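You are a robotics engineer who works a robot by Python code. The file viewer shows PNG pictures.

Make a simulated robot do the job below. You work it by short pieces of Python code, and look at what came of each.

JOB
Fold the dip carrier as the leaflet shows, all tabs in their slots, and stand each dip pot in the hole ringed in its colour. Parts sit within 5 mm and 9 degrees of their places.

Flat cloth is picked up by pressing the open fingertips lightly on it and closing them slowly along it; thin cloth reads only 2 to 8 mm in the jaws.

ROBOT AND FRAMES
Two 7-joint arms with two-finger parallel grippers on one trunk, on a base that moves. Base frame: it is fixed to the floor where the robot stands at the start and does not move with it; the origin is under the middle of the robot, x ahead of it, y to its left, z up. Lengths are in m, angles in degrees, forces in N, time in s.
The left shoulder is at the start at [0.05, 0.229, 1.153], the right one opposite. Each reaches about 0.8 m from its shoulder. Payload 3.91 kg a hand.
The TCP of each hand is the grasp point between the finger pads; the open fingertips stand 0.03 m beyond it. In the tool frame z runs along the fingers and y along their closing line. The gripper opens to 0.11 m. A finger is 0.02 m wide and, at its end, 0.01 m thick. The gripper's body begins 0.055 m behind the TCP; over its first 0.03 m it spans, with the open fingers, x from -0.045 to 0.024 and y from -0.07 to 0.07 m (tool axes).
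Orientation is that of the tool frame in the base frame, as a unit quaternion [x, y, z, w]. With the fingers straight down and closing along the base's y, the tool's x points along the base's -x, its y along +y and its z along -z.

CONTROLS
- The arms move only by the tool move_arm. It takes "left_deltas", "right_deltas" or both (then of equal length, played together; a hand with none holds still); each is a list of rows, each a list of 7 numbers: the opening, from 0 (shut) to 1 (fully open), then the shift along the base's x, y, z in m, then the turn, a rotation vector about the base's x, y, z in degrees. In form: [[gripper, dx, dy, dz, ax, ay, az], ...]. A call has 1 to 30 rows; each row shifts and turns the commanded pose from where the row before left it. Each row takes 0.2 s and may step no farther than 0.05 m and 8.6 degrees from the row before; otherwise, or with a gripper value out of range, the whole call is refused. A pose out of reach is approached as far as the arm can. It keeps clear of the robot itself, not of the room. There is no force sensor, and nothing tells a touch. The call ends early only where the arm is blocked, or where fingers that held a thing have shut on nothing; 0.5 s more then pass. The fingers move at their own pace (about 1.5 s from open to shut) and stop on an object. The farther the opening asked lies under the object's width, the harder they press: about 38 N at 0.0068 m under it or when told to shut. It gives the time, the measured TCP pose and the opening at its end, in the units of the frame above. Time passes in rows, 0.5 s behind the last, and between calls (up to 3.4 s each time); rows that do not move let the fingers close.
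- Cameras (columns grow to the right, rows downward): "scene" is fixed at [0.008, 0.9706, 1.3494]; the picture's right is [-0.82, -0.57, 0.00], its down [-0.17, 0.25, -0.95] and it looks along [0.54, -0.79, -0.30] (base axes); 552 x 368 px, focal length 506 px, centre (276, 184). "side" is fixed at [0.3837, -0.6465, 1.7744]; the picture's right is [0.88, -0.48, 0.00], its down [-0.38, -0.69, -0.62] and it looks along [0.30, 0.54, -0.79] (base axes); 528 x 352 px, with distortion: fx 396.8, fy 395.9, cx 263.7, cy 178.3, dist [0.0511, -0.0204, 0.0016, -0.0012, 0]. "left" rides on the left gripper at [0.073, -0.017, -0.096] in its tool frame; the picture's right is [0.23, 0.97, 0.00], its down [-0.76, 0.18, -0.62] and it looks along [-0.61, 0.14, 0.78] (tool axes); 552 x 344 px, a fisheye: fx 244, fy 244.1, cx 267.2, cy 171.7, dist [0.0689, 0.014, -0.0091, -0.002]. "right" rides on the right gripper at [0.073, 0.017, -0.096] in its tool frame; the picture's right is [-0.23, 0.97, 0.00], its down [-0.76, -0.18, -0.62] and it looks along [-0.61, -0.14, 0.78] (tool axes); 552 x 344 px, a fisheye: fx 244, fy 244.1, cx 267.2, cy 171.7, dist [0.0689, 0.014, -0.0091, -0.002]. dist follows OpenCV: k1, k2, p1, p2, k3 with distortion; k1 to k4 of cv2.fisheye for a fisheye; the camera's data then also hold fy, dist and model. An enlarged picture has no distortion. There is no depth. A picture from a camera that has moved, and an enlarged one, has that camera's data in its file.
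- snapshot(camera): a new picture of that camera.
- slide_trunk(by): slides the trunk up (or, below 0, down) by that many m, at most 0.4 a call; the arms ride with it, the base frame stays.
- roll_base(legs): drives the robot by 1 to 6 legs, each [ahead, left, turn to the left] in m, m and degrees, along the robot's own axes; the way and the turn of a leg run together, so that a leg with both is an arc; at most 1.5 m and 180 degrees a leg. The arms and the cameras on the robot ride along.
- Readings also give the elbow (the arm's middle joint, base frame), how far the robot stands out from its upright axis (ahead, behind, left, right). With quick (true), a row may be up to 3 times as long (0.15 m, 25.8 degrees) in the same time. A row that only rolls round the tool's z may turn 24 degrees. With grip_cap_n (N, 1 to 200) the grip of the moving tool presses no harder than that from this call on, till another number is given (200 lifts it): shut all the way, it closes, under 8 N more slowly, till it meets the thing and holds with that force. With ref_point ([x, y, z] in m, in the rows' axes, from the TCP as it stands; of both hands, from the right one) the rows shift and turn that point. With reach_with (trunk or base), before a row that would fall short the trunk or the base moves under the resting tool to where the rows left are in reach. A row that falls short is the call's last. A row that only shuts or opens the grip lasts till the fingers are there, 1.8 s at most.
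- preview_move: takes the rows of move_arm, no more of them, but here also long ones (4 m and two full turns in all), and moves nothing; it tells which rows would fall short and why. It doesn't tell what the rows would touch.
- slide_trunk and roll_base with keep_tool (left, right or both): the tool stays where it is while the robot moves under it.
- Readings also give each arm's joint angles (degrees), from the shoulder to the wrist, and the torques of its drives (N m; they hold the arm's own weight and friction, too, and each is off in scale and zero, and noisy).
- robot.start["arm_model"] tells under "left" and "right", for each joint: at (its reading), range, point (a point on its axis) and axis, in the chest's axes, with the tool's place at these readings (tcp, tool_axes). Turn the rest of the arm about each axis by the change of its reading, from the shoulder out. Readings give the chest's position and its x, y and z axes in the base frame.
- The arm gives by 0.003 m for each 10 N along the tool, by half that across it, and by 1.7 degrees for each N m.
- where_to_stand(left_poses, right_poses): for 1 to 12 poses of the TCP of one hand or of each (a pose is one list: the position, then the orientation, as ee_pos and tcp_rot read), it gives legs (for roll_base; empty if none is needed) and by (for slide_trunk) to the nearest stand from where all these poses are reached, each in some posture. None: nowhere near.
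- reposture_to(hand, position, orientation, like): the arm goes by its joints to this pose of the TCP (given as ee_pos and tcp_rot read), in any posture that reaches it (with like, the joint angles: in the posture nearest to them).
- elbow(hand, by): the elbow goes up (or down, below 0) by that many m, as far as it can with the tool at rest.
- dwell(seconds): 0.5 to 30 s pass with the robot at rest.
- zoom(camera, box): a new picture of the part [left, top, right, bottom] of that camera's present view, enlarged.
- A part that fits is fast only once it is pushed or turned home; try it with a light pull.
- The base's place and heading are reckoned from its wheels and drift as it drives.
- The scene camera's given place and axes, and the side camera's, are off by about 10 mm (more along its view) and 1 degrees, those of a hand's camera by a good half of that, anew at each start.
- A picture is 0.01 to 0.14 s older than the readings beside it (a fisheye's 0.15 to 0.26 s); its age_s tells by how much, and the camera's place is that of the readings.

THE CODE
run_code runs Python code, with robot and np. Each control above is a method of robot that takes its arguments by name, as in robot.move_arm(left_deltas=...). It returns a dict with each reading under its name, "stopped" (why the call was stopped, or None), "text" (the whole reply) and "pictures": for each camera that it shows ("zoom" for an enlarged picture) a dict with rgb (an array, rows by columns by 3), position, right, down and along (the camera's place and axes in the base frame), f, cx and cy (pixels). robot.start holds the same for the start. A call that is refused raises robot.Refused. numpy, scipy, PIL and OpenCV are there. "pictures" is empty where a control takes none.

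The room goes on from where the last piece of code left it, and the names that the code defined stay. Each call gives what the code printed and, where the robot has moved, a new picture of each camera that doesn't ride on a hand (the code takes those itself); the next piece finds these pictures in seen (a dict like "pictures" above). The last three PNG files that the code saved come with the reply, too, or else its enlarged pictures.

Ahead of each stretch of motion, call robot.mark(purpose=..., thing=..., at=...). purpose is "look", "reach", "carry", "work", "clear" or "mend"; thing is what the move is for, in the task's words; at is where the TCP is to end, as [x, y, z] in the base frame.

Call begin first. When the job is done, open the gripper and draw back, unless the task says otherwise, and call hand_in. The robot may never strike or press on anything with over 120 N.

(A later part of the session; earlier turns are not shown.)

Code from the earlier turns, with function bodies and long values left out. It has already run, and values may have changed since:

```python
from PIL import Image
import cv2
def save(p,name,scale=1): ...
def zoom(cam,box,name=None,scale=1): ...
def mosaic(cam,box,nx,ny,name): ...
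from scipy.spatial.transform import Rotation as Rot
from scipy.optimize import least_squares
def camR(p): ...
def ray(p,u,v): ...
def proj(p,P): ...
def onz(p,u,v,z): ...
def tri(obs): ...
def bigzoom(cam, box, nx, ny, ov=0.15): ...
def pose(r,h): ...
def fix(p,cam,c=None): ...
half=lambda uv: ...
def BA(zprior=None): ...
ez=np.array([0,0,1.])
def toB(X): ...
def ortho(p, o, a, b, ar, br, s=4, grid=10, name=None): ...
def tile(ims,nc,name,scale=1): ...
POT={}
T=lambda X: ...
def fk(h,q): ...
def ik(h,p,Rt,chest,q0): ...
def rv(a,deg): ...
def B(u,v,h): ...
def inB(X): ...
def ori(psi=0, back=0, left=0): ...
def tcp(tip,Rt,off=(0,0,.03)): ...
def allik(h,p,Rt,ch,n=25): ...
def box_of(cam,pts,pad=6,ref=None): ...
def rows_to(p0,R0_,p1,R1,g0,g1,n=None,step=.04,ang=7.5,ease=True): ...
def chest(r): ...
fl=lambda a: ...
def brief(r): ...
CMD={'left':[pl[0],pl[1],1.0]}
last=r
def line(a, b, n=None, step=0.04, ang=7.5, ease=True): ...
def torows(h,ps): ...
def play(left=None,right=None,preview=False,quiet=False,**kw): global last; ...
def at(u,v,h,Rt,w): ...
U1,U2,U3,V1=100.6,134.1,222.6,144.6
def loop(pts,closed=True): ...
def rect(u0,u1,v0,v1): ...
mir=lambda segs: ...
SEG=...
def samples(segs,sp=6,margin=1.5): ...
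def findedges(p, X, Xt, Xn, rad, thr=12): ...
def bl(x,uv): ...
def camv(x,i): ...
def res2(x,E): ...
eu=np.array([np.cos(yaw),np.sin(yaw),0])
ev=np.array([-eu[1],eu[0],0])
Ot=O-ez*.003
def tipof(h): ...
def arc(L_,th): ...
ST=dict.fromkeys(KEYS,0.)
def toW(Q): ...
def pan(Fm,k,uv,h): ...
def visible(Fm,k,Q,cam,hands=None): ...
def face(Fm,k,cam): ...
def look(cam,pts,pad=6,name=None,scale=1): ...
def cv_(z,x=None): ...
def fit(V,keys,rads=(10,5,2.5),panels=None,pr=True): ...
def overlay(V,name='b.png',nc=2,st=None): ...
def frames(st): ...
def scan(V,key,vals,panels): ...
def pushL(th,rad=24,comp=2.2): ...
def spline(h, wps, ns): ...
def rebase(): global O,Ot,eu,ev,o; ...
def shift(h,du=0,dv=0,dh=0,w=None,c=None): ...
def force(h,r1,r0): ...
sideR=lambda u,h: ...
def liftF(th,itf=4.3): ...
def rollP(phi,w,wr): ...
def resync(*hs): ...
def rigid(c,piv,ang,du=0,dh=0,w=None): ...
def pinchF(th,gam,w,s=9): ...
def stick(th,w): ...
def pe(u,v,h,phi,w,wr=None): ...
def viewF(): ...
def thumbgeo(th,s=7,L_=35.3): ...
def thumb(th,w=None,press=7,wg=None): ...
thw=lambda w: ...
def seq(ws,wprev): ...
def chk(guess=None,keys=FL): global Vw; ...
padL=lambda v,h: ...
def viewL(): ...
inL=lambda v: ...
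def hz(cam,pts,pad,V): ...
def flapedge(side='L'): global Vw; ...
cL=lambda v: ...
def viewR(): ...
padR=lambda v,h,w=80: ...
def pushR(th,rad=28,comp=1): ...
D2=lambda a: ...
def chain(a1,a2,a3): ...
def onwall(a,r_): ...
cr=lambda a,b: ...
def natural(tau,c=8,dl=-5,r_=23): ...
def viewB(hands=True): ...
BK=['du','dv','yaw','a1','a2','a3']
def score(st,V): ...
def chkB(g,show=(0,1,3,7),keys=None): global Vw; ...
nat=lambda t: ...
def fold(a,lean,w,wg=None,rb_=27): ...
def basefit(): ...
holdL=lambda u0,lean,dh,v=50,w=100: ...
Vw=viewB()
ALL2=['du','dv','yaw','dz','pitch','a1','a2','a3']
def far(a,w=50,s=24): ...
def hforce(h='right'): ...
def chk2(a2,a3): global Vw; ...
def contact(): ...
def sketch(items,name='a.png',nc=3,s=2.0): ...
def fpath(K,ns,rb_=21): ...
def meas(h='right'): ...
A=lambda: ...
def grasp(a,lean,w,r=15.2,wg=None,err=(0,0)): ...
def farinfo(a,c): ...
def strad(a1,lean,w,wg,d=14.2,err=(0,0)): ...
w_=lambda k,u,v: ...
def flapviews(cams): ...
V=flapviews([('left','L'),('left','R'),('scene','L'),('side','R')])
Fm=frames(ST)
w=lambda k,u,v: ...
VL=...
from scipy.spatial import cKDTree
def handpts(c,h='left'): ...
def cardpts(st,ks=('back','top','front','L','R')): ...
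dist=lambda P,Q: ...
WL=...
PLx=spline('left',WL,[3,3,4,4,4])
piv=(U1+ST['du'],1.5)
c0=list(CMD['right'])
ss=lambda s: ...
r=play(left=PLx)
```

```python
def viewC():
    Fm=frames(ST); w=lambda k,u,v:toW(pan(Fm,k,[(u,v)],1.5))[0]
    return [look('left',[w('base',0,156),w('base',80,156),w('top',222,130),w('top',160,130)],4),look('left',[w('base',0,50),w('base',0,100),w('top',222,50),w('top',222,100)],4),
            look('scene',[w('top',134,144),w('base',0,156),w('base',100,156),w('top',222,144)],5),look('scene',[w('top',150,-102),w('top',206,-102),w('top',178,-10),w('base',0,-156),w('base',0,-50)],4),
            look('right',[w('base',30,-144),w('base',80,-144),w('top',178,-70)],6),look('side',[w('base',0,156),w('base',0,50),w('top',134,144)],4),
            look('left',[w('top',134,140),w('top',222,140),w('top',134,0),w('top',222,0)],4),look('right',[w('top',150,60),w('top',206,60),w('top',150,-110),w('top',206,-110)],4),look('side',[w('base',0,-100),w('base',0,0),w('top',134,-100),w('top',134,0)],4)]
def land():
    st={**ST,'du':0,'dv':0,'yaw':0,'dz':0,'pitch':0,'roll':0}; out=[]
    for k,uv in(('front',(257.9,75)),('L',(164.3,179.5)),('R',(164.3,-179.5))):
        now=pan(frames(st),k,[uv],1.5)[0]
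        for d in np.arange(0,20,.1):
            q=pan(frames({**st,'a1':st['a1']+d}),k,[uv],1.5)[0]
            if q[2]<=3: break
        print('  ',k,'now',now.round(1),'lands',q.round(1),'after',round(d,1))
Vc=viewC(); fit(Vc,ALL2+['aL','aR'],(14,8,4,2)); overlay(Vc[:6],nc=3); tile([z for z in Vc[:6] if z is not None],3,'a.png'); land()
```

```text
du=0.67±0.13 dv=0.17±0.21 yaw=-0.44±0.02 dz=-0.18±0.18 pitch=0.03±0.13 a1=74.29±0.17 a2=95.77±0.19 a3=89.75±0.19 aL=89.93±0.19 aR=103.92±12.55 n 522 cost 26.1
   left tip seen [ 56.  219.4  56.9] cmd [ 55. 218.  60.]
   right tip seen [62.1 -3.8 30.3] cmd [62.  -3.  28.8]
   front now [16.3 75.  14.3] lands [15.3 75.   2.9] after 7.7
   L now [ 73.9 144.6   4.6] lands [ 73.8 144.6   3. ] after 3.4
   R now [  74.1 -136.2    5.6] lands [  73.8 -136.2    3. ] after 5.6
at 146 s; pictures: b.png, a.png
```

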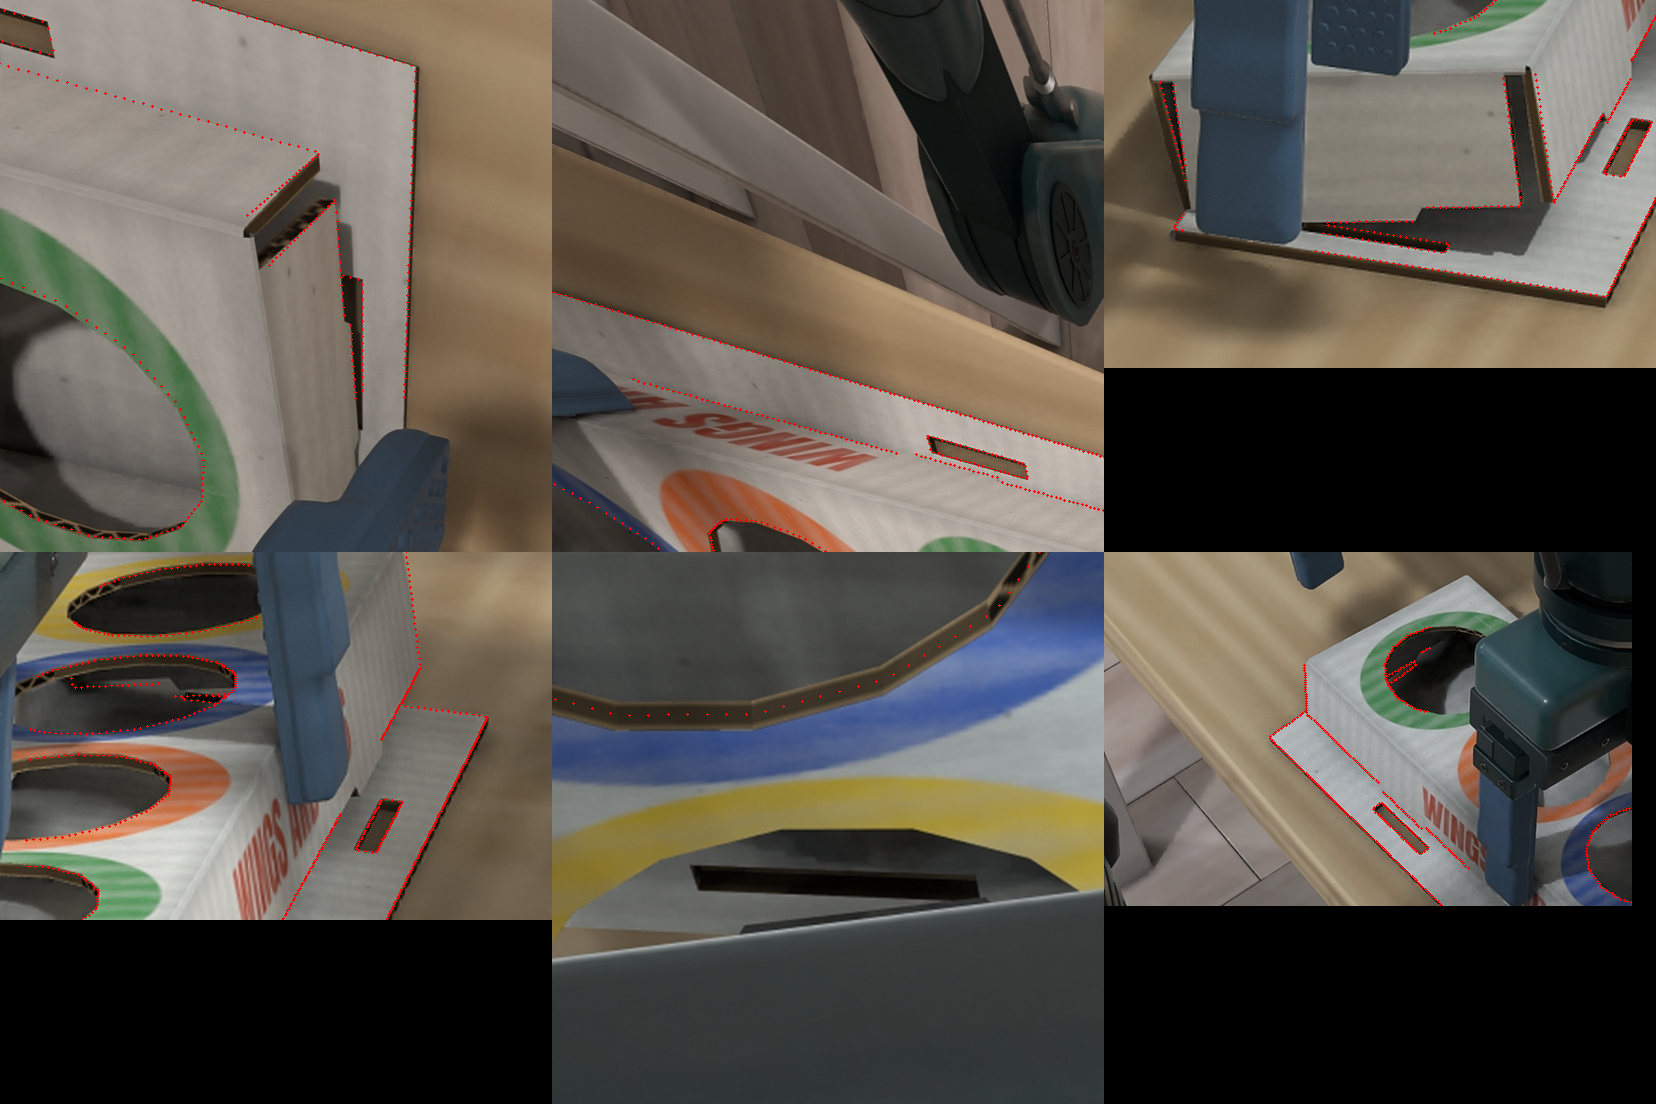

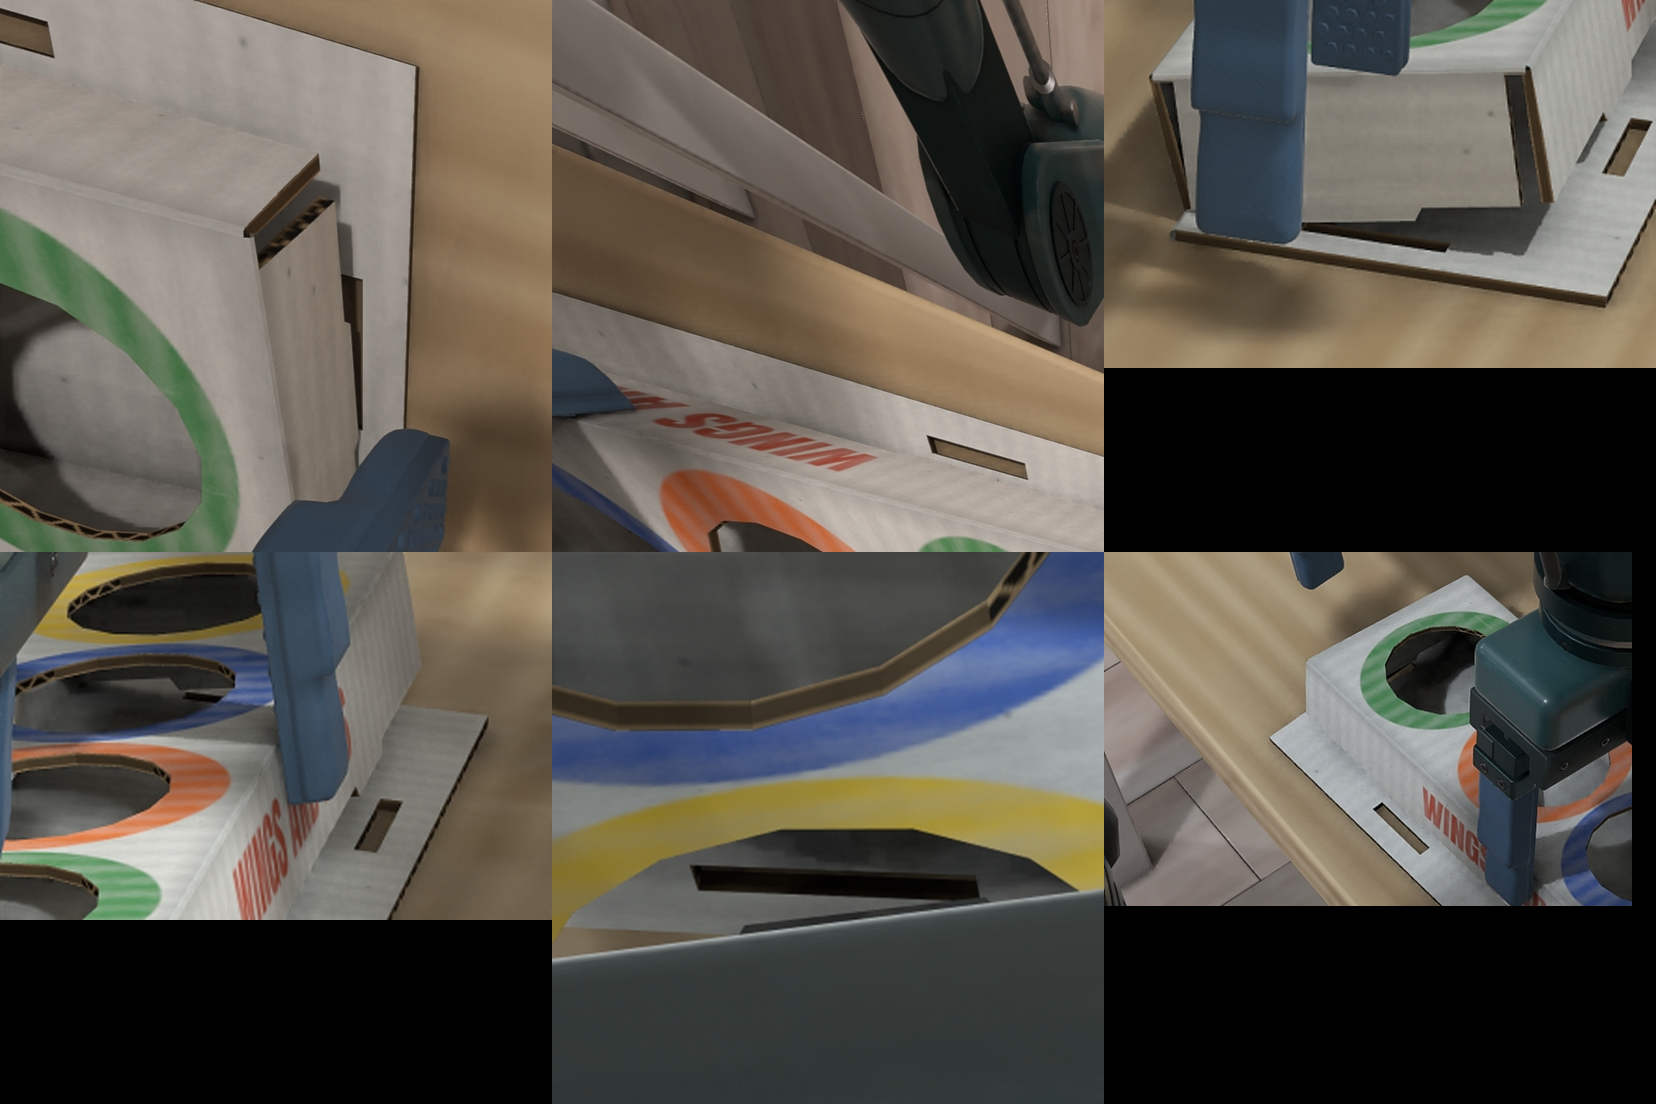

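```python
ST['aR']=90.
def drawR(z,angs=(86,90,94),sc=2):
    p=cv_(z); im=cv2.resize(np.clip(z['rgb']*1.8,0,255).astype(np.uint8),None,fx=sc,fy=sc,interpolation=cv2.INTER_CUBIC); Fm=frames(ST)
    def pl(Q,col): cv2.polylines(im,[((proj(p,toW(Q))+.5)*sc-.5).round().astype(np.int32)],False,col,1)
    pl(pan(Fm,'base',[(39.2,-146.6),(39.2,-141.9),(73.1,-141.9),(73.1,-146.6),(39.2,-146.6)],3),(255,0,0)); pl(pan(Fm,'base',[(0,-156.1),(100,-156.1)],3),(255,0,0))
    for a,col in zip(angs,((0,255,0),(255,0,0),(0,100,255))):
        pl(pan(frames({**ST,'aR':a}),'R',[(217.3,-176.2),(194.7,-176.2),(192.4,-179.5),(164.3,-179.5),(162,-176.2),(139.4,-176.2)],3),col)
    return im
Fm=frames(ST); w=lambda k,u,v:toW(pan(Fm,k,[(u,v)],1.5))[0]
z=look('right',[w('base',33,-144),w('base',80,-144),w('base',50,-115),w('base',50,-170)],3); z['x']=Vc[4]['x']
z2=look('scene',[w('base',25,-144),w('base',85,-144),w('base',50,-115),w('base',50,-170)],3)
tile([drawR(z),drawR(z2)],1,'a.png')
```

```text
at 146 s; pictures: none, as the robot has not moved
```

```python
print(tile([drawR(z),drawR(z2)],1,'c.png')); import os; print([(f,os.path.getsize(f)) for f in('a.png','b.png','c.png')], os.getcwd())
Image.fromarray(drawR(z)).save('d.png'); Image.fromarray(drawR(z2)).save('e.png')
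```

```text
(1104, 1104)
[('a.png', 1704457), ('b.png', 1692398), ('c.png', 1704457)] /workdir/runs/start0
at 146 s; pictures: d.png, e.png
```

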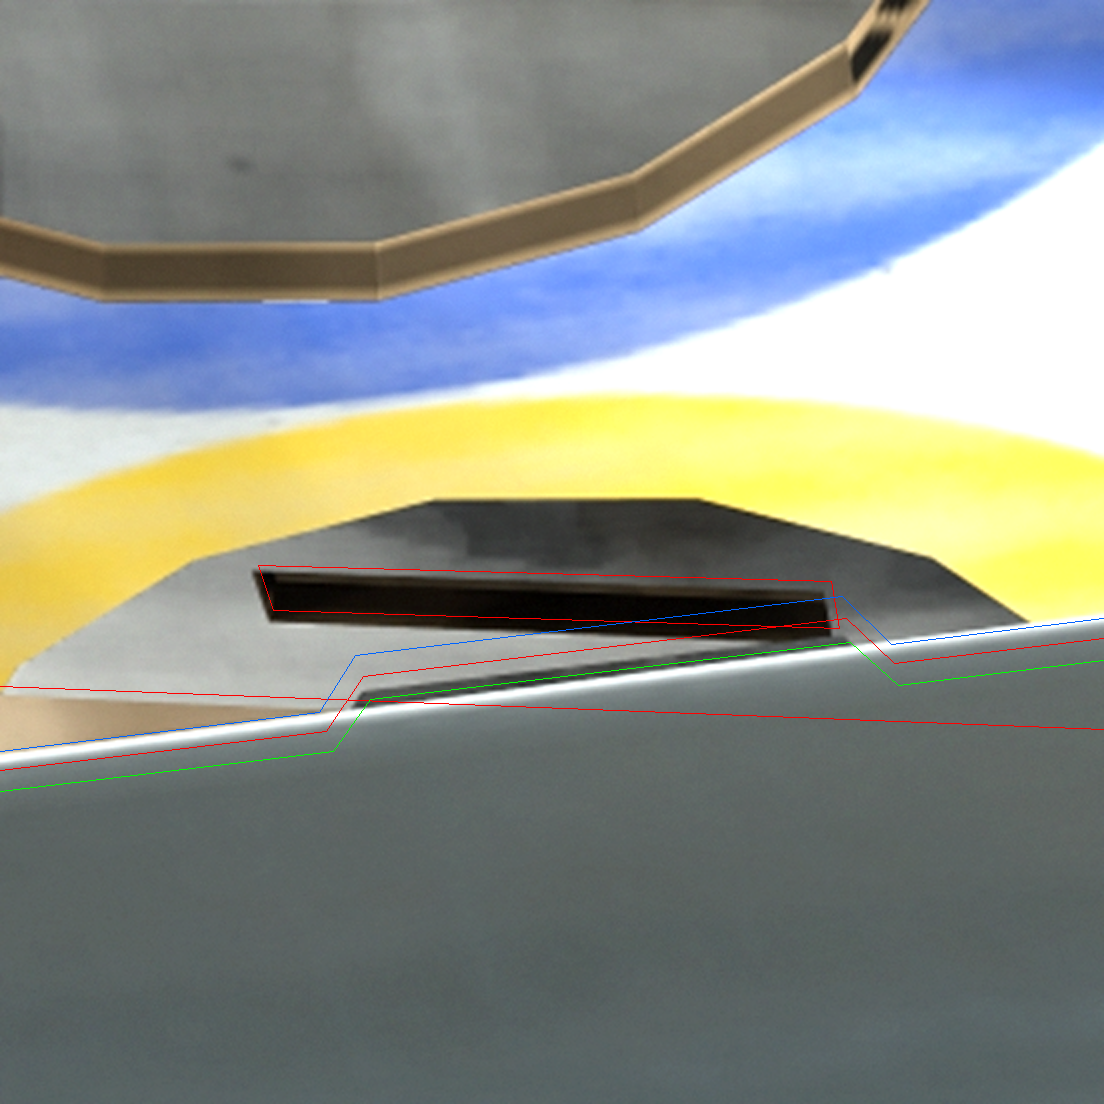

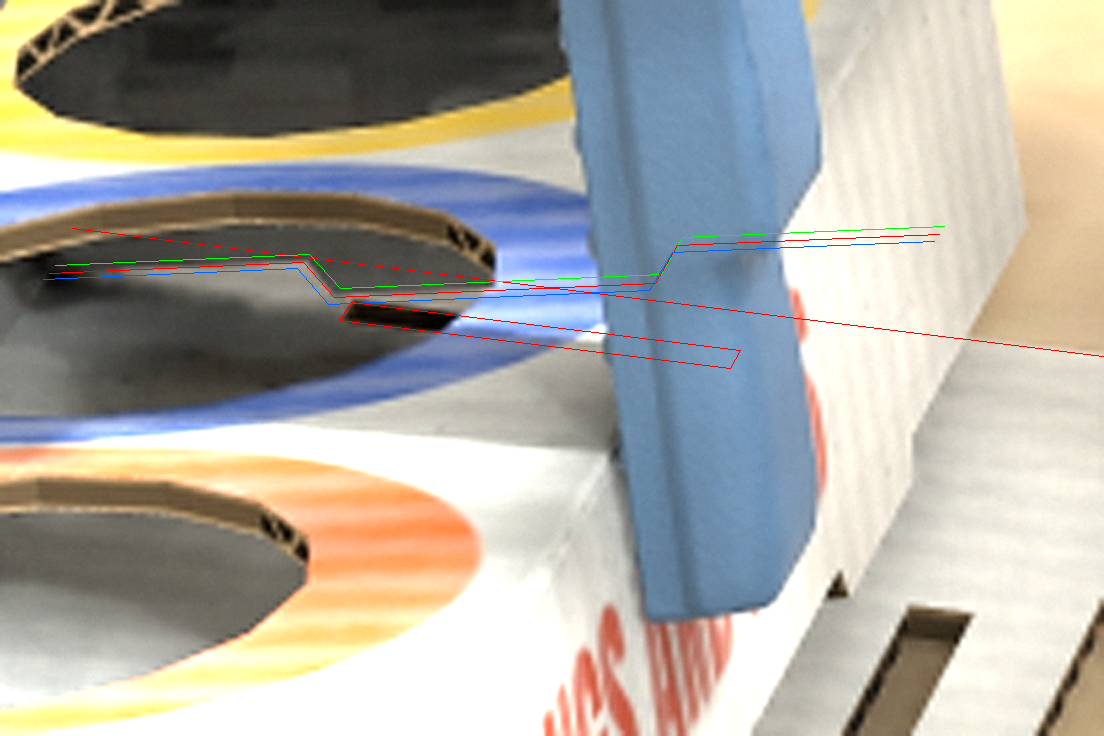

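```python
def topmove(c,st0,a1,a2,dh=0,w=None):
    M=frames({**st0,'a1':a1,'a2':a2})['top']@np.linalg.inv(frames(st0)['top']); E=np.array([eu,ev,ez])
    p=(M@np.r_[inB(c[0]),1])[:3]+[0,0,dh]
    return [B(*p),Rot.from_matrix(E.T@M[:3,:3]@E)*c[1],c[2] if w is None else w/110]
c0=list(CMD['right']); st0=dict(ST)
PR=[topmove(c0,st0,a,b) for a,b in((76,94.2),(79,91.6),(81.5,90.2),(82.6,90),(83,90),(83,90))]
play(right=PR)
ST.update(a1=82.5,a2=90.5)
def chkC(keys=None):
    global Vc
    Vc=viewC(); fit(Vc,keys or ALL2+['aL'],(14,8,4,2)); land()
    Fm=frames(ST); w=lambda k,u,v:toW(pan(Fm,k,[(u,v)],1.5))[0]
    z=look('right',[w('base',33,-144),w('base',80,-144),w('base',50,-115),w('base',50,-170)],3); z['x']=Vc[4]['x']
    tile([Vc[0],Vc[1],Vc[2],Vc[3]],2,'a.png'); Image.fromarray(drawR(z)[400:800]).save('d.png')
chkC()
```

```text
t 147.1 stopped None
left tip [ 54.4 219.5  58. ] w 0.0801 err [-0.6  1.5 -2. ] rot [-0.21  0.15  0.04] 
   q [106.1, 54.3, -109.9, 128.8, -86.8, 78.8, -109.4] tq [9.3, -0.4, 5.21, 0.13, -0.11, -0.04, 0.01]
right tip [59.1 -2.3 28.4] w 0.0902 err [1.8 0.6 1. ] rot [ 0.05 -0.07 -0.32] 
   q [99.1, 20.0, -107.3, 110.4, -79.2, 73.7, -1.3] tq [10.64, -0.26, 3.86, 0.52, 0.12, -0.13, 0.03]
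du=0.65±0.13 dv=0.18±0.21 yaw=-0.44±0.02 dz=-0.22±0.19 pitch=0.05±0.13 a1=82.24±0.16 a2=91.09±0.19 a3=89.51±0.17 aL=89.81±0.17 n 475 cost 18.9
   left tip seen [ 56.1 219.5  57. ] cmd [ 55. 218.  60.]
   right tip seen [57.8 -2.4 29. ] cmd [57.4 -3.  27.3]
   front now [12.8 75.  10. ] lands [12.4 75.   2.9] after 4.6
   L now [ 71.1 144.7   3.5] lands [ 71.  144.7   3. ] after 1.1
   R now [  71.1 -144.6    3.5] lands [  71.  -144.6    3. ] after 1.1
at 147 s; pictures: scene, side, a.png, d.png
```

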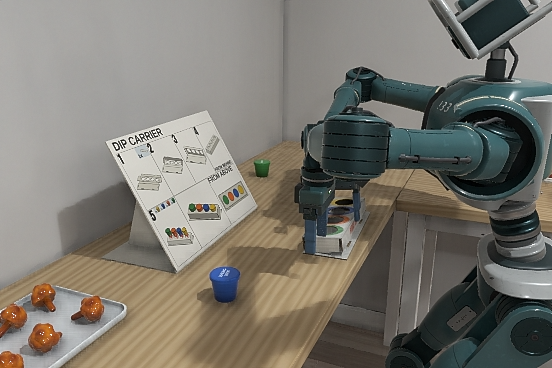

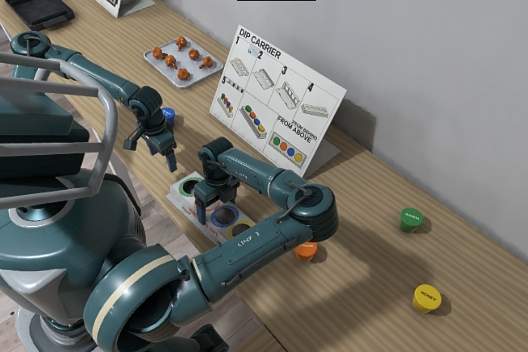

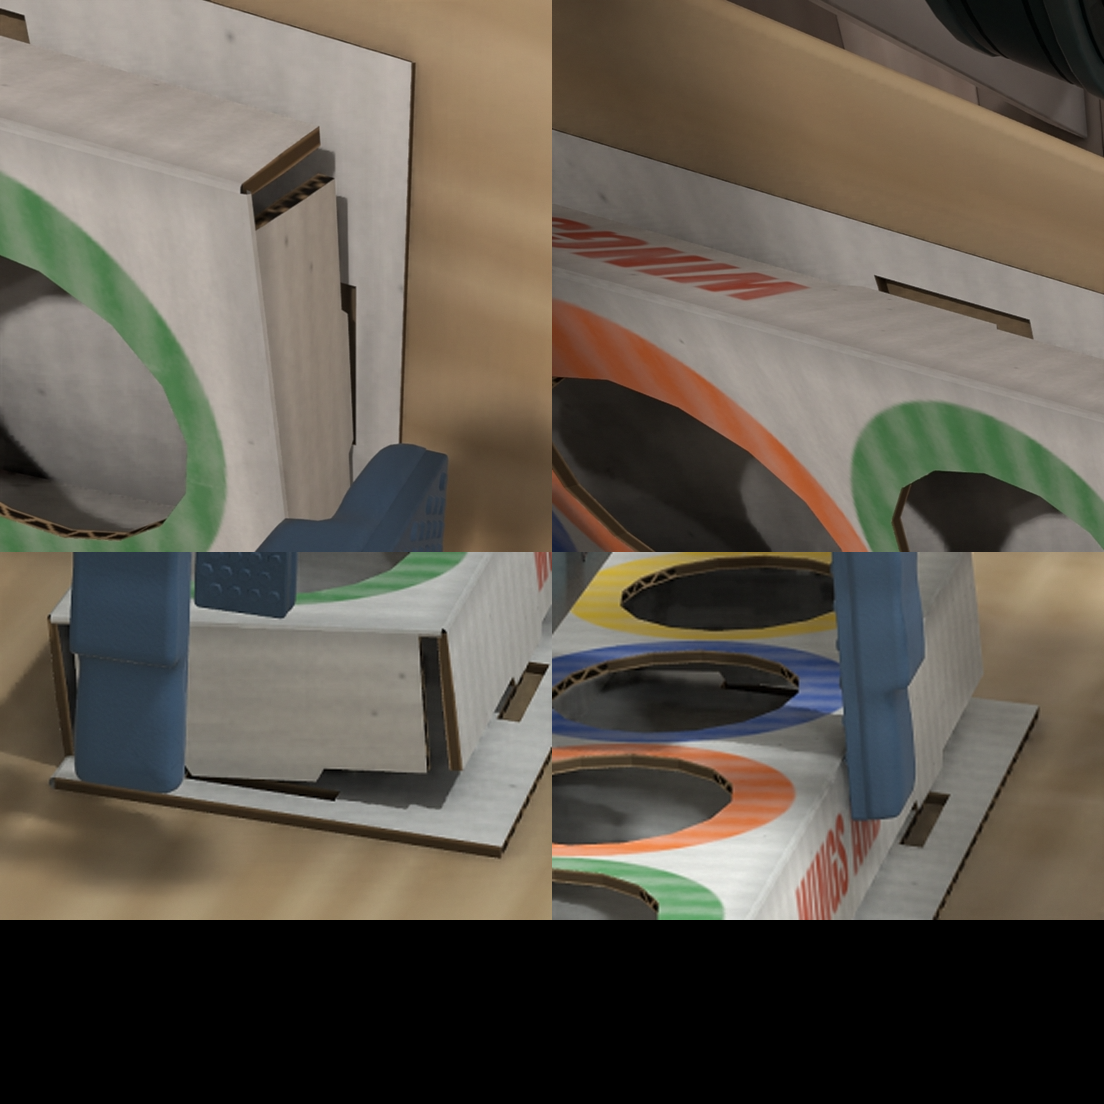

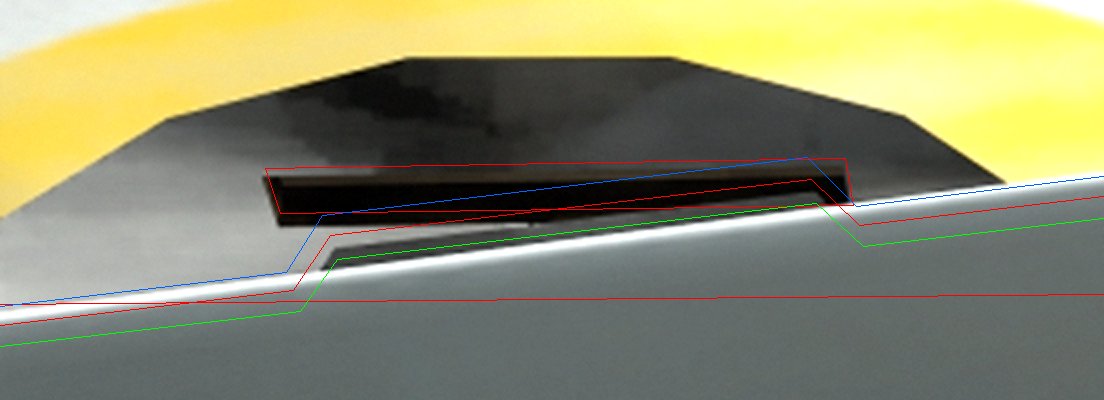

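```python
c0=list(CMD['right']); st0=dict(ST)
PR=[topmove(c0,st0,a,b,dh) for a,b,dh in((84,90.6,0),(86,90.3,0),(88,90.3,-.3),(89.5,90.3,-.7),(90,90.3,-1.5),(90,90.3,-1.5))]
play(right=PR)
ST.update(a1=89,a2=90.5); chkC()
```

```text
t 148.4 stopped None
left tip [ 54.5 219.3  58. ] w 0.0801 err [-0.5  1.3 -2. ] rot [-0.21  0.15  0.04] 
   q [106.1, 54.3, -110.0, 128.8, -86.8, 78.8, -109.4] tq [8.95, -0.42, 5.03, 0.1, -0.16, -0.09, 0.07]
right tip [56.1 -3.2 22.5] w 0.0902 err [ 2.  -0.3  2.2] rot [ 0.3   0.17 -0.27] 
   q [100.7, 19.4, -109.2, 115.9, -87.0, 71.4, 6.5] tq [8.8, -0.93, 2.85, 0.72, 0.27, -0.17, -0.1]
du=0.43±0.14 dv=-0.05±0.31 yaw=-0.42±0.02 dz=-0.19±0.22 pitch=0.16±0.17 a1=89.66±0.22 a2=89.78±0.31 a3=90.79±0.27 aL=87.65±0.83 n 337 cost 17.4
   left tip seen [ 55.9 219.5  57.2] cmd [ 55. 218.  60.]
   right tip seen [56.1 -3.3 22.5] cmd [54.1 -2.9 20.3]
   front now [12.4 75.   0.6] lands [12.4 75.   0.6] after 0.0
   L now [ 70.3 146.    0.4] lands [ 70.3 146.    0.4] after 0.0
   R now [  70.3 -144.6    0.4] lands [  70.3 -144.6    0.4] after 0.0
at 148 s; pictures: scene, side, a.png, d.png
```

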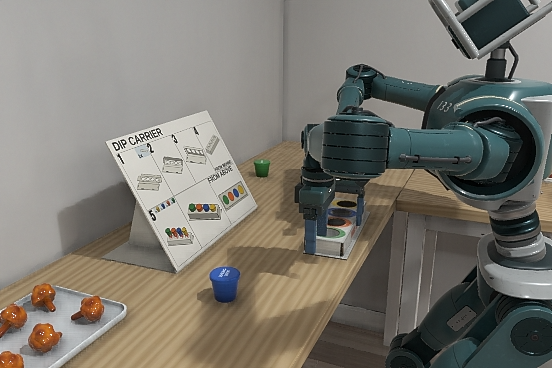

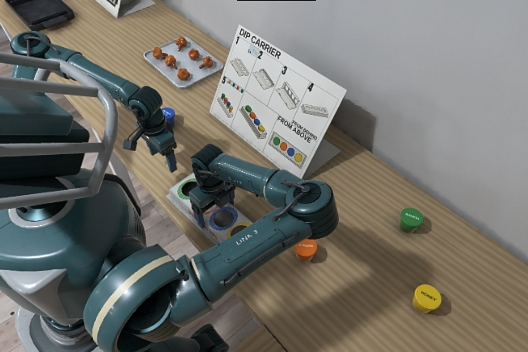

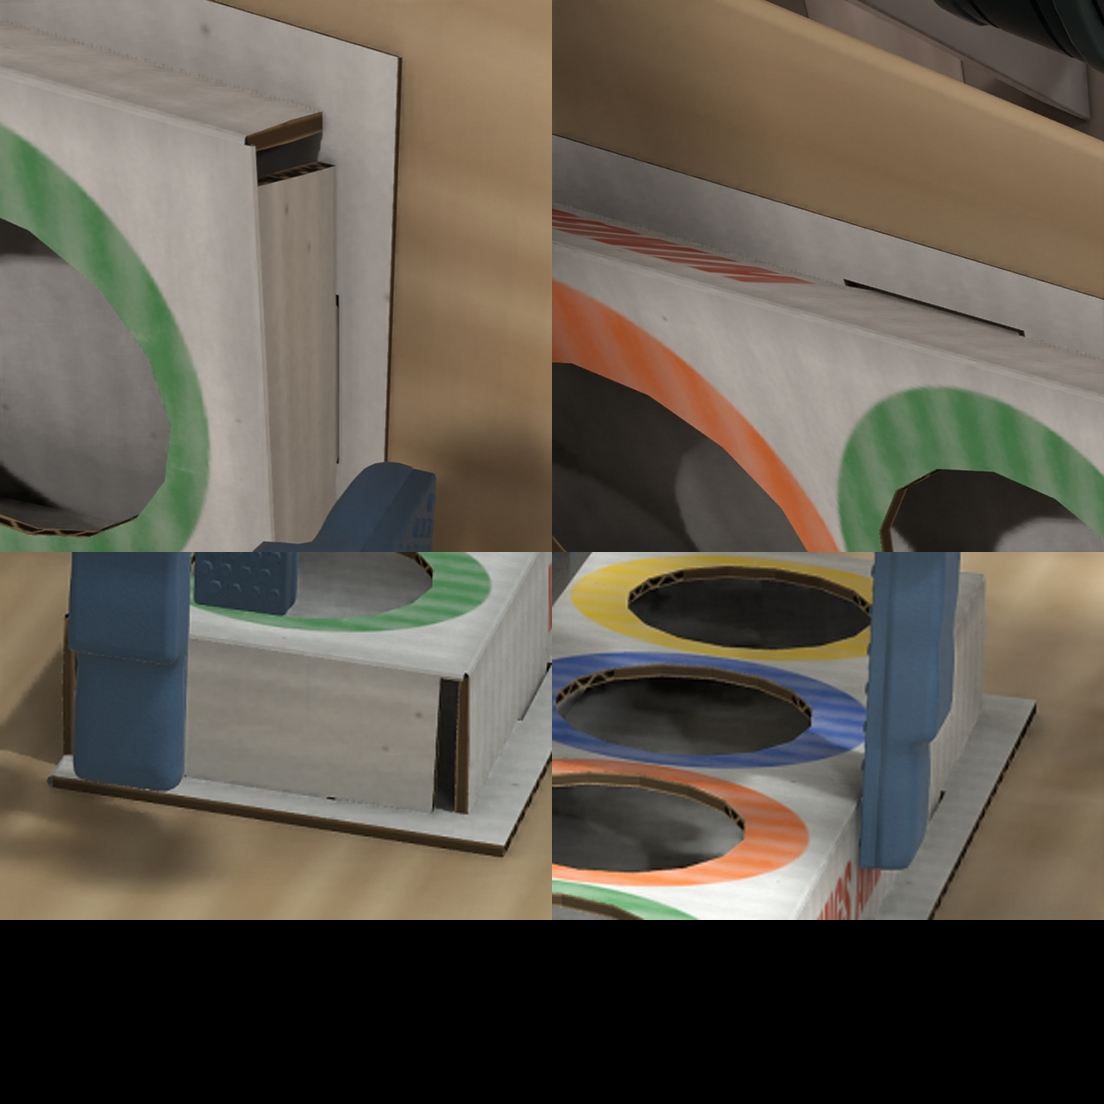

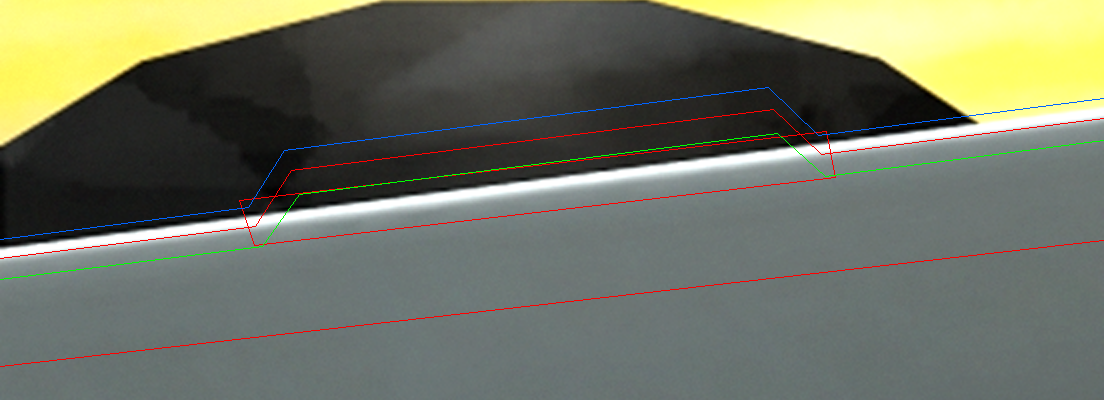

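```python
ST['aL']=89.8
robot.mark(purpose='work',thing='tabs of the dip carrier, pressed home and tried with a light pull',at=fl(CMD['right'][0]))
cS=list(CMD['right']); r0=last
play(right=[shift('right',du=.5,dh=d,w=85,c=cS) for d in(-1,-3,-5,-6,-6)])
print('F',force('right',last,r0)); chkC(ALL2)
tile([Vc[0],Vc[1],Vc[2],Vc[3]],2,'b.png')
play(right=[shift('right',du=1,dh=d,w=85,c=cS) for d in(-3,1,5,7,7)])
print('F',force('right',last,r0)); ST['dz']=3; chkC(ALL2+['roll'])
```

```text
t 149.5 stopped None
left tip [ 53.6 219.2  59.5] w 0.0801 err [-1.4  1.2 -0.5] rot [-0.23  0.03  0.04] 
   q [106.0, 54.3, -110.0, 128.8, -86.9, 78.7, -109.4] tq [9.14, -0.61, 4.9, 0.54, -0.1, -0.05, -0.03]
right tip [56.1 -3.2 22.5] w 0.0899 err [ 1.5 -0.3  8.2] rot [ 0.3   0.17 -0.27] 
   q [100.6, 19.4, -109.1, 115.7, -87.0, 71.5, 6.3] tq [5.61, -1.48, -0.12, 0.0, -0.3, -0.84, -0.09]
F [  2.4   3.2 -13.8]
du=0.39±0.13 dv=0.09±0.30 yaw=-0.44±0.02 dz=-0.13±0.22 pitch=0.14±0.15 a1=89.51±0.16 a2=90.38±0.18 a3=89.36±0.20 n 345 cost 14.8
   left tip seen [ 54.7 219.1  59.3] cmd [ 55. 218.  60.]
   right tip seen [56.1 -3.3 22.5] cmd [54.6 -2.9 14.3]
   front now [11.9 75.  -0.1] lands [11.9 75.  -0.1] after 0.0
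   L now [ 70.6 144.7   0.2] lands [ 70.6 144.7   0.2] after 0.0
   R now [  70.6 -144.6    0.2] lands [  70.6 -144.6    0.2] after 0.0
t 151.3 stopped None
left tip [ 54.5 219.   60.4] w 0.0801 err [-0.5  1.   0.4] rot [-0.21  0.15  0.04] 
   q [106.1, 54.3, -109.9, 128.8, -86.8, 78.8, -109.4] tq [9.09, -0.78, 4.82, 0.41, -0.07, -0.1, -0.01]
right tip [54.9 -3.5 27.1] w 0.0899 err [-0.1 -0.6 -0.2] rot [ 0.3   0.17 -0.27] 
   q [100.9, 19.6, -108.8, 116.3, -86.8, 71.8, 6.6] tq [11.45, 0.32, 5.02, 0.09, -0.03, -0.12, -0.01]
F [ 1.6 -0.3  7.8]
du=0.02±0.13 dv=-0.26±0.30 yaw=-0.46±0.03 dz=3.04±0.22 pitch=0.10±0.15 a1=89.40±0.17 a2=90.39±0.19 a3=89.34±0.20 roll=-0.05±0.04 n 348 cost 14.8
   left tip seen [ 55.2 219.5  60.5] cmd [ 55. 218.  60.]
   right tip seen [55.  -3.5 27.1] cmd [55.1 -2.9 27.3]
   front now [11.9 75.   0. ] lands [11.9 75.   0. ] after 0.0
   L now [ 70.6 144.7   0.2] lands [ 70.6 144.7   0.2] after 0.0
   R now [  70.6 -144.6    0.2] lands [  70.6 -144.6    0.2] after 0.0
at 151 s; pictures: scene, side, b.png, a.png, d.png
```

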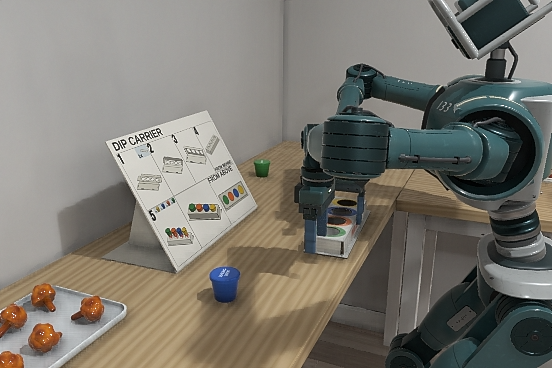

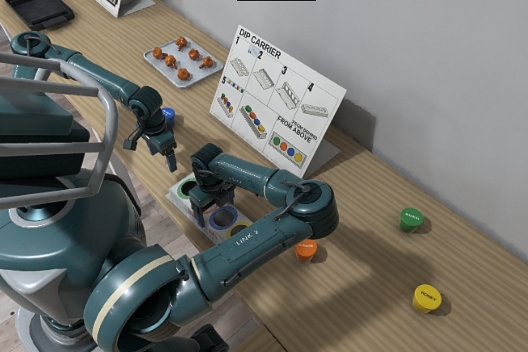

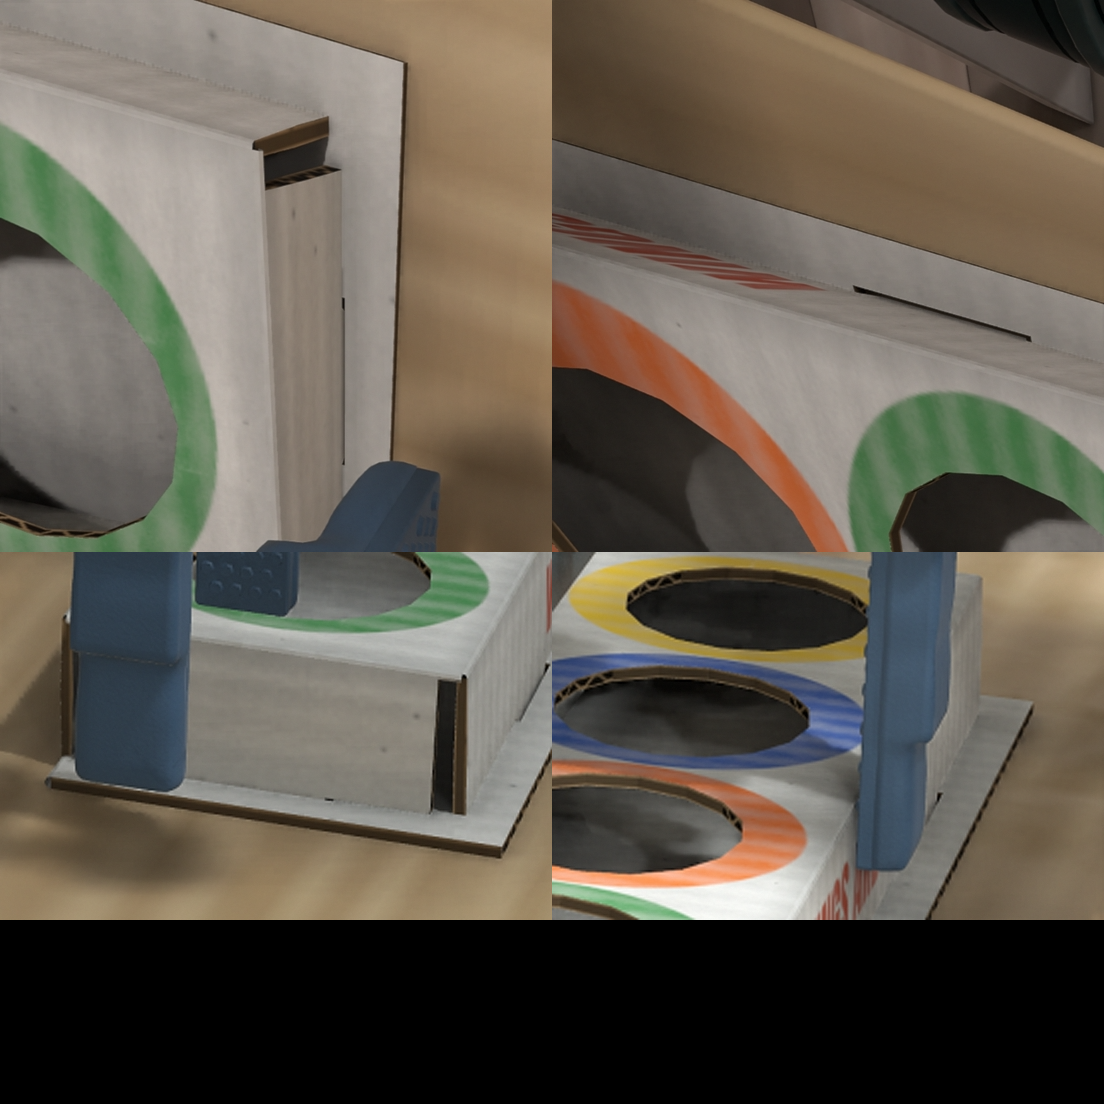

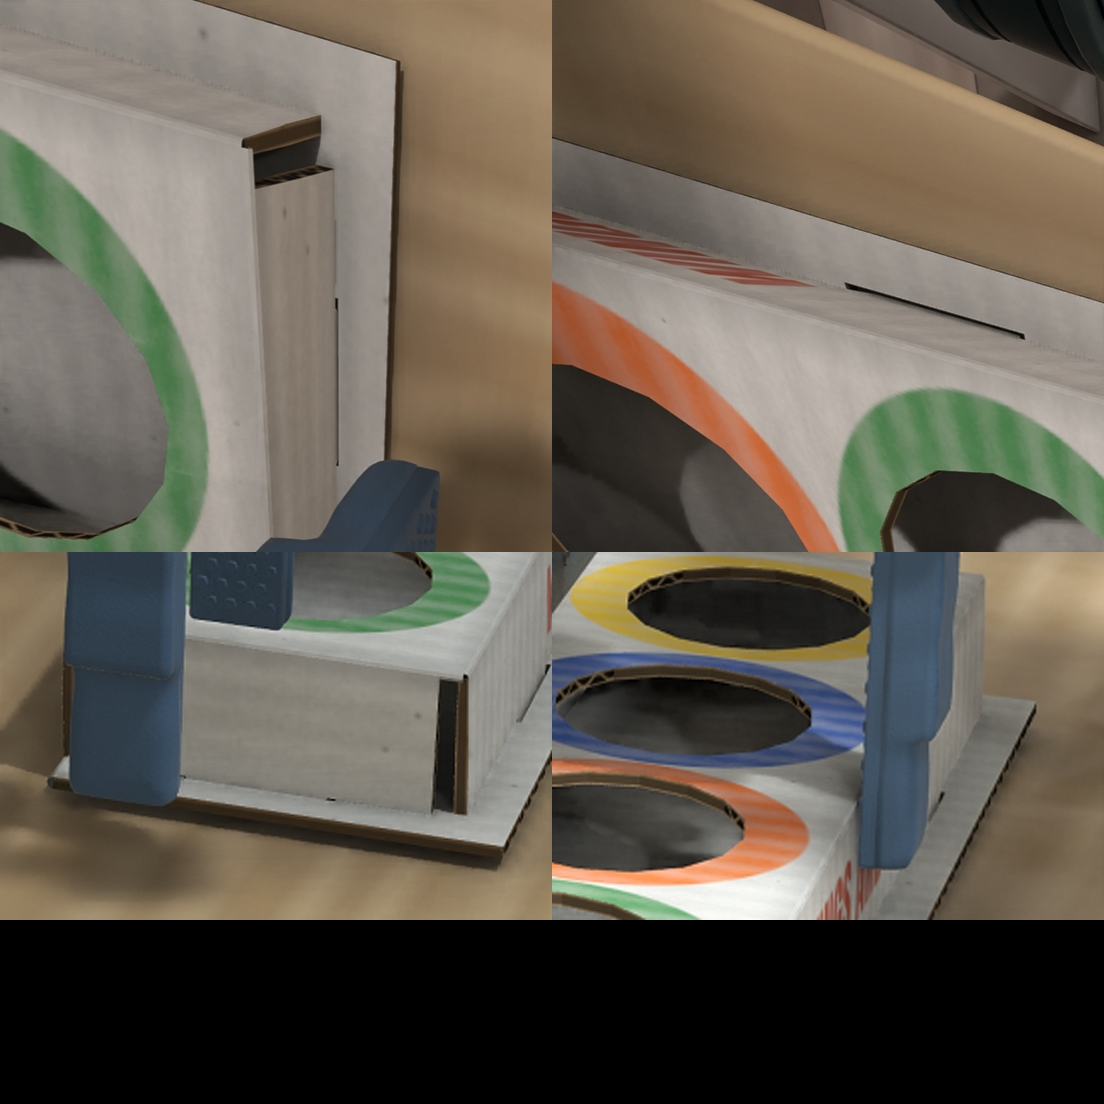

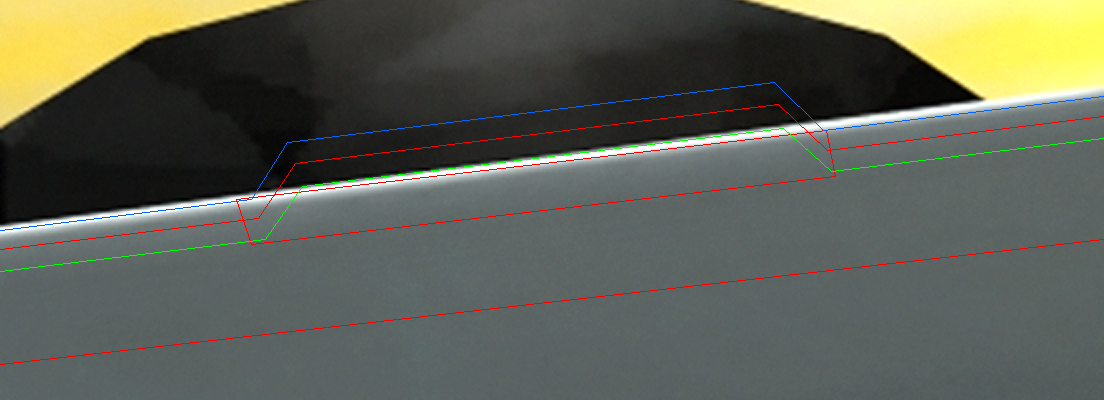

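```python
def potmask(rgb,name):
    h=cv2.cvtColor(cv2.GaussianBlur(rgb,(0,0),.8),cv2.COLOR_RGB2HSV).astype(int); H,S,V_=h[...,0],h[...,1],h[...,2]
    m={'blue':(H>102)&(H<125)&(S>150),'green':(H>40)&(H<80)&(S>90),'orange':(H<13)&(S>160),'yellow':(H>19)&(H<35)&(S>165)}[name]
    return (m&(V_>20)).astype(np.uint8)
PG=dict(R=28.5,H=50.,t=7.,r0=20.)
th_=np.linspace(0,2*np.pi,120,endpoint=False); DIRS=np.c_[np.cos(th_[::2]),np.sin(th_[::2])]
def potpts(x,g):
    Q=np.vstack([np.c_[r*np.cos(th_),r*np.sin(th_),np.full(120,h)] for r,h in((g['R'],g['H']),(g['R'],g['H']-g['t']),(g['r0'],0))])
    if len(x)>3: Q=Rot.from_rotvec(np.radians([x[3],x[4],0])).apply(Q-[0,0,g['H']])+[0,0,g['H']]
    return toW(Q+x[:3])
def potview(cam,name,x):
    z=look(cam,potpts(np.array(x,float),PG)[::10],5)
    if z is None: return
    if cam in HX: z['x']=HX[cam]
    m=potmask(z['rgb'],name); m=cv2.morphologyEx(m,cv2.MORPH_OPEN,np.ones((5,5),np.uint8)); n,lab,s,_=cv2.connectedComponentsWithStats(m)
    if n<2: return
    k=1+np.argmax(s[1:,4]); yy,xx=np.nonzero(lab==k); z['sup']=(np.c_[xx,yy]@DIRS.T).max(0)+.4; z['mask']=(lab==k).astype(np.uint8); return z
def potres(z,x,g):
    p=cv_(z); X=potpts(x,g); return ((proj(p,X)@DIRS.T).max(0)-z['sup'])*np.linalg.norm(X[0]-p['position'])*1000/p['f']
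def potdraw(z,x):
    im=z['rgb'].copy(); cs,_=cv2.findContours(z['mask'],cv2.RETR_EXTERNAL,cv2.CHAIN_APPROX_NONE); cv2.drawContours(im,cs,-1,(255,255,255),1)
    for u,v in proj(cv_(z),potpts(x,PG)): cv2.circle(im,(int(round(u)),int(round(v))),1,(255,0,255),-1)
    return im
HX={'left':np.zeros(6),'right':np.zeros(6)}
PB={k:np.r_[inB(np.array(POT[k]))[:2],0] for k in POT}; print(PB)
ZV=[(k,potview(c,k,PB[k])) for k,c in(('blue','scene'),('green','scene'),('green','side'),('yellow','side'))]
names=['blue','green','yellow']
def f_(x):
    g=dict(zip(PG,x[6:])); return np.concatenate([potres(z,np.r_[x[2*names.index(k):][:2],0],g) for k,z in ZV])
s=least_squares(f_,np.r_[np.concatenate([PB[k][:2] for k in names]),list(PG.values())],loss='soft_l1',f_scale=.4); print(s.x.round(1),np.std(s.fun))
PG=dict(zip(PG,s.x[6:]))
for i,k in enumerate(names): PB[k]=np.r_[s.x[2*i:2*i+2],0]
tile([potdraw(z,PB[k]) for k,z in ZV],2,'a.png'); print(Vc[0]['x'],Vc[4]['x'])
```

```text
{'blue': array([187.26951108, 388.27595332,   0.        ]), 'orange': array([ 143.44338171, -244.26646357,    0.        ]), 'green': array([ 403.40965593, -382.4539014 ,    0.        ]), 'yellow': array([ 242.8409634 , -523.23177763,    0.        ])}
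[ 185.9  388.2  402.3 -382.7  242.3 -522.7   28.3   49.     5.3   15.8] 1.0406872651780155
[ 4.50235662e-04  6.70025335e-04  4.72988623e-04  3.64918284e-05
  1.18530409e-03 -5.03885663e-04] [ 8.82266952e-23 -4.44287034e-23  7.80862904e-23 -4.75706821e-23
 -1.03099564e-22  6.50155491e-23]
at 151 s; pictures: a.png
```

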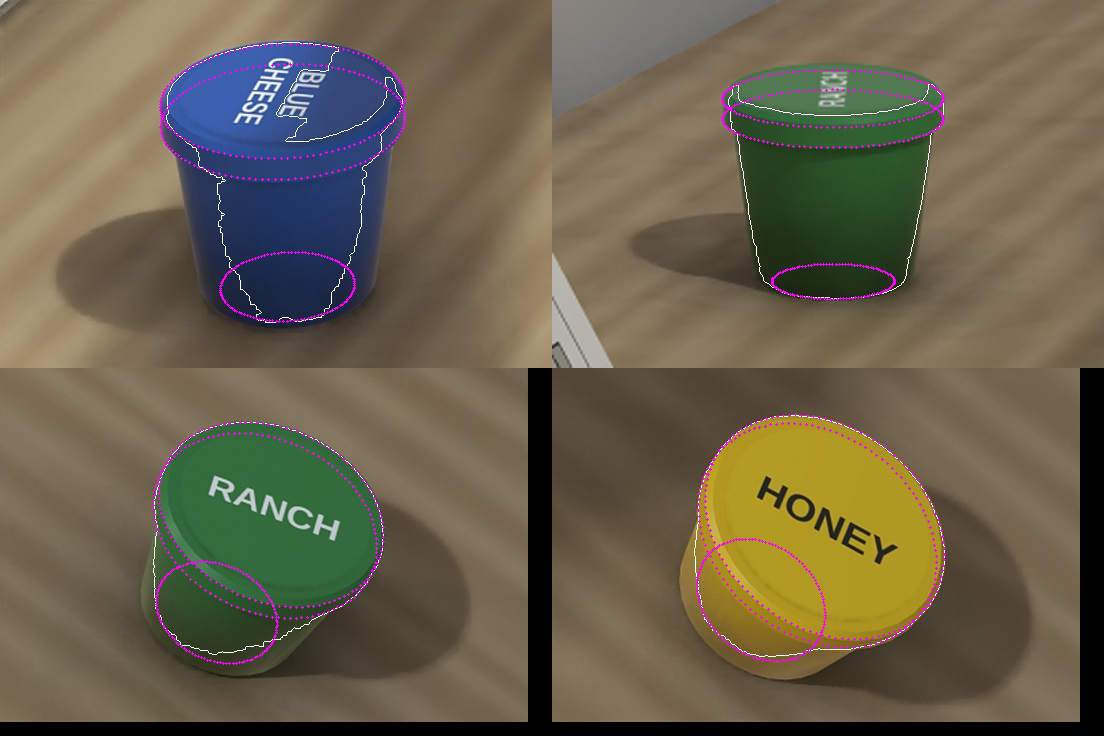

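```python
PG.update(H=50,t=6,r0=21.2)
play(right=[shift('right',du=1,dh=d,w=85,c=cS) for d in(5,2,0,-1)],quiet=True)
robot.mark(purpose='clear',thing='folded dip carrier',at=fl(shift('right',dh=60,c=cS)[0]))
play(right=[shift('right',du=1.5,dh=d,w=104,c=cS) for d in(0,1.5)])
ST.update(dz=0,roll=0,pitch=0); chkC(BK)
```

```text
t 153.0 stopped None
left tip [ 54.6 219.   60.4] w 0.0801 err [-0.4  1.   0.4] rot [-0.21  0.15  0.04] 
   q [106.1, 54.3, -109.9, 128.8, -86.8, 78.8, -109.4] tq [9.72, -0.17, 4.66, 0.41, -0.14, -0.1, 0.02]
right tip [55.1 -3.1 21.3] w 0.1041 err [-0.5 -0.1 -0.5] rot [ 0.3   0.17 -0.27] 
   q [100.3, 19.4, -109.2, 115.9, -87.5, 71.4, 6.6] tq [12.1, 0.32, 5.38, 0.27, 0.09, -0.02, -0.07]
du=-0.77±0.12 dv=-0.33±0.26 yaw=-0.48±0.02 a1=89.45±0.18 a2=90.14±0.19 a3=90.34±0.24 n 333 cost 19.8
   left tip seen [ 55.5 219.9  60.7] cmd [ 55. 218.  60.]
   right tip seen [55.1 -3.1 21.3] cmd [55.6 -2.9 21.8]
   front now [12.4 75.   0.3] lands [12.4 75.   0.3] after 0.0
   L now [ 70.5 144.7   0.3] lands [ 70.5 144.7   0.3] after 0.0
   R now [  70.5 -144.6    0.3] lands [  70.5 -144.6    0.3] after 0.0
at 153 s; pictures: scene, side, a.png, d.png
```

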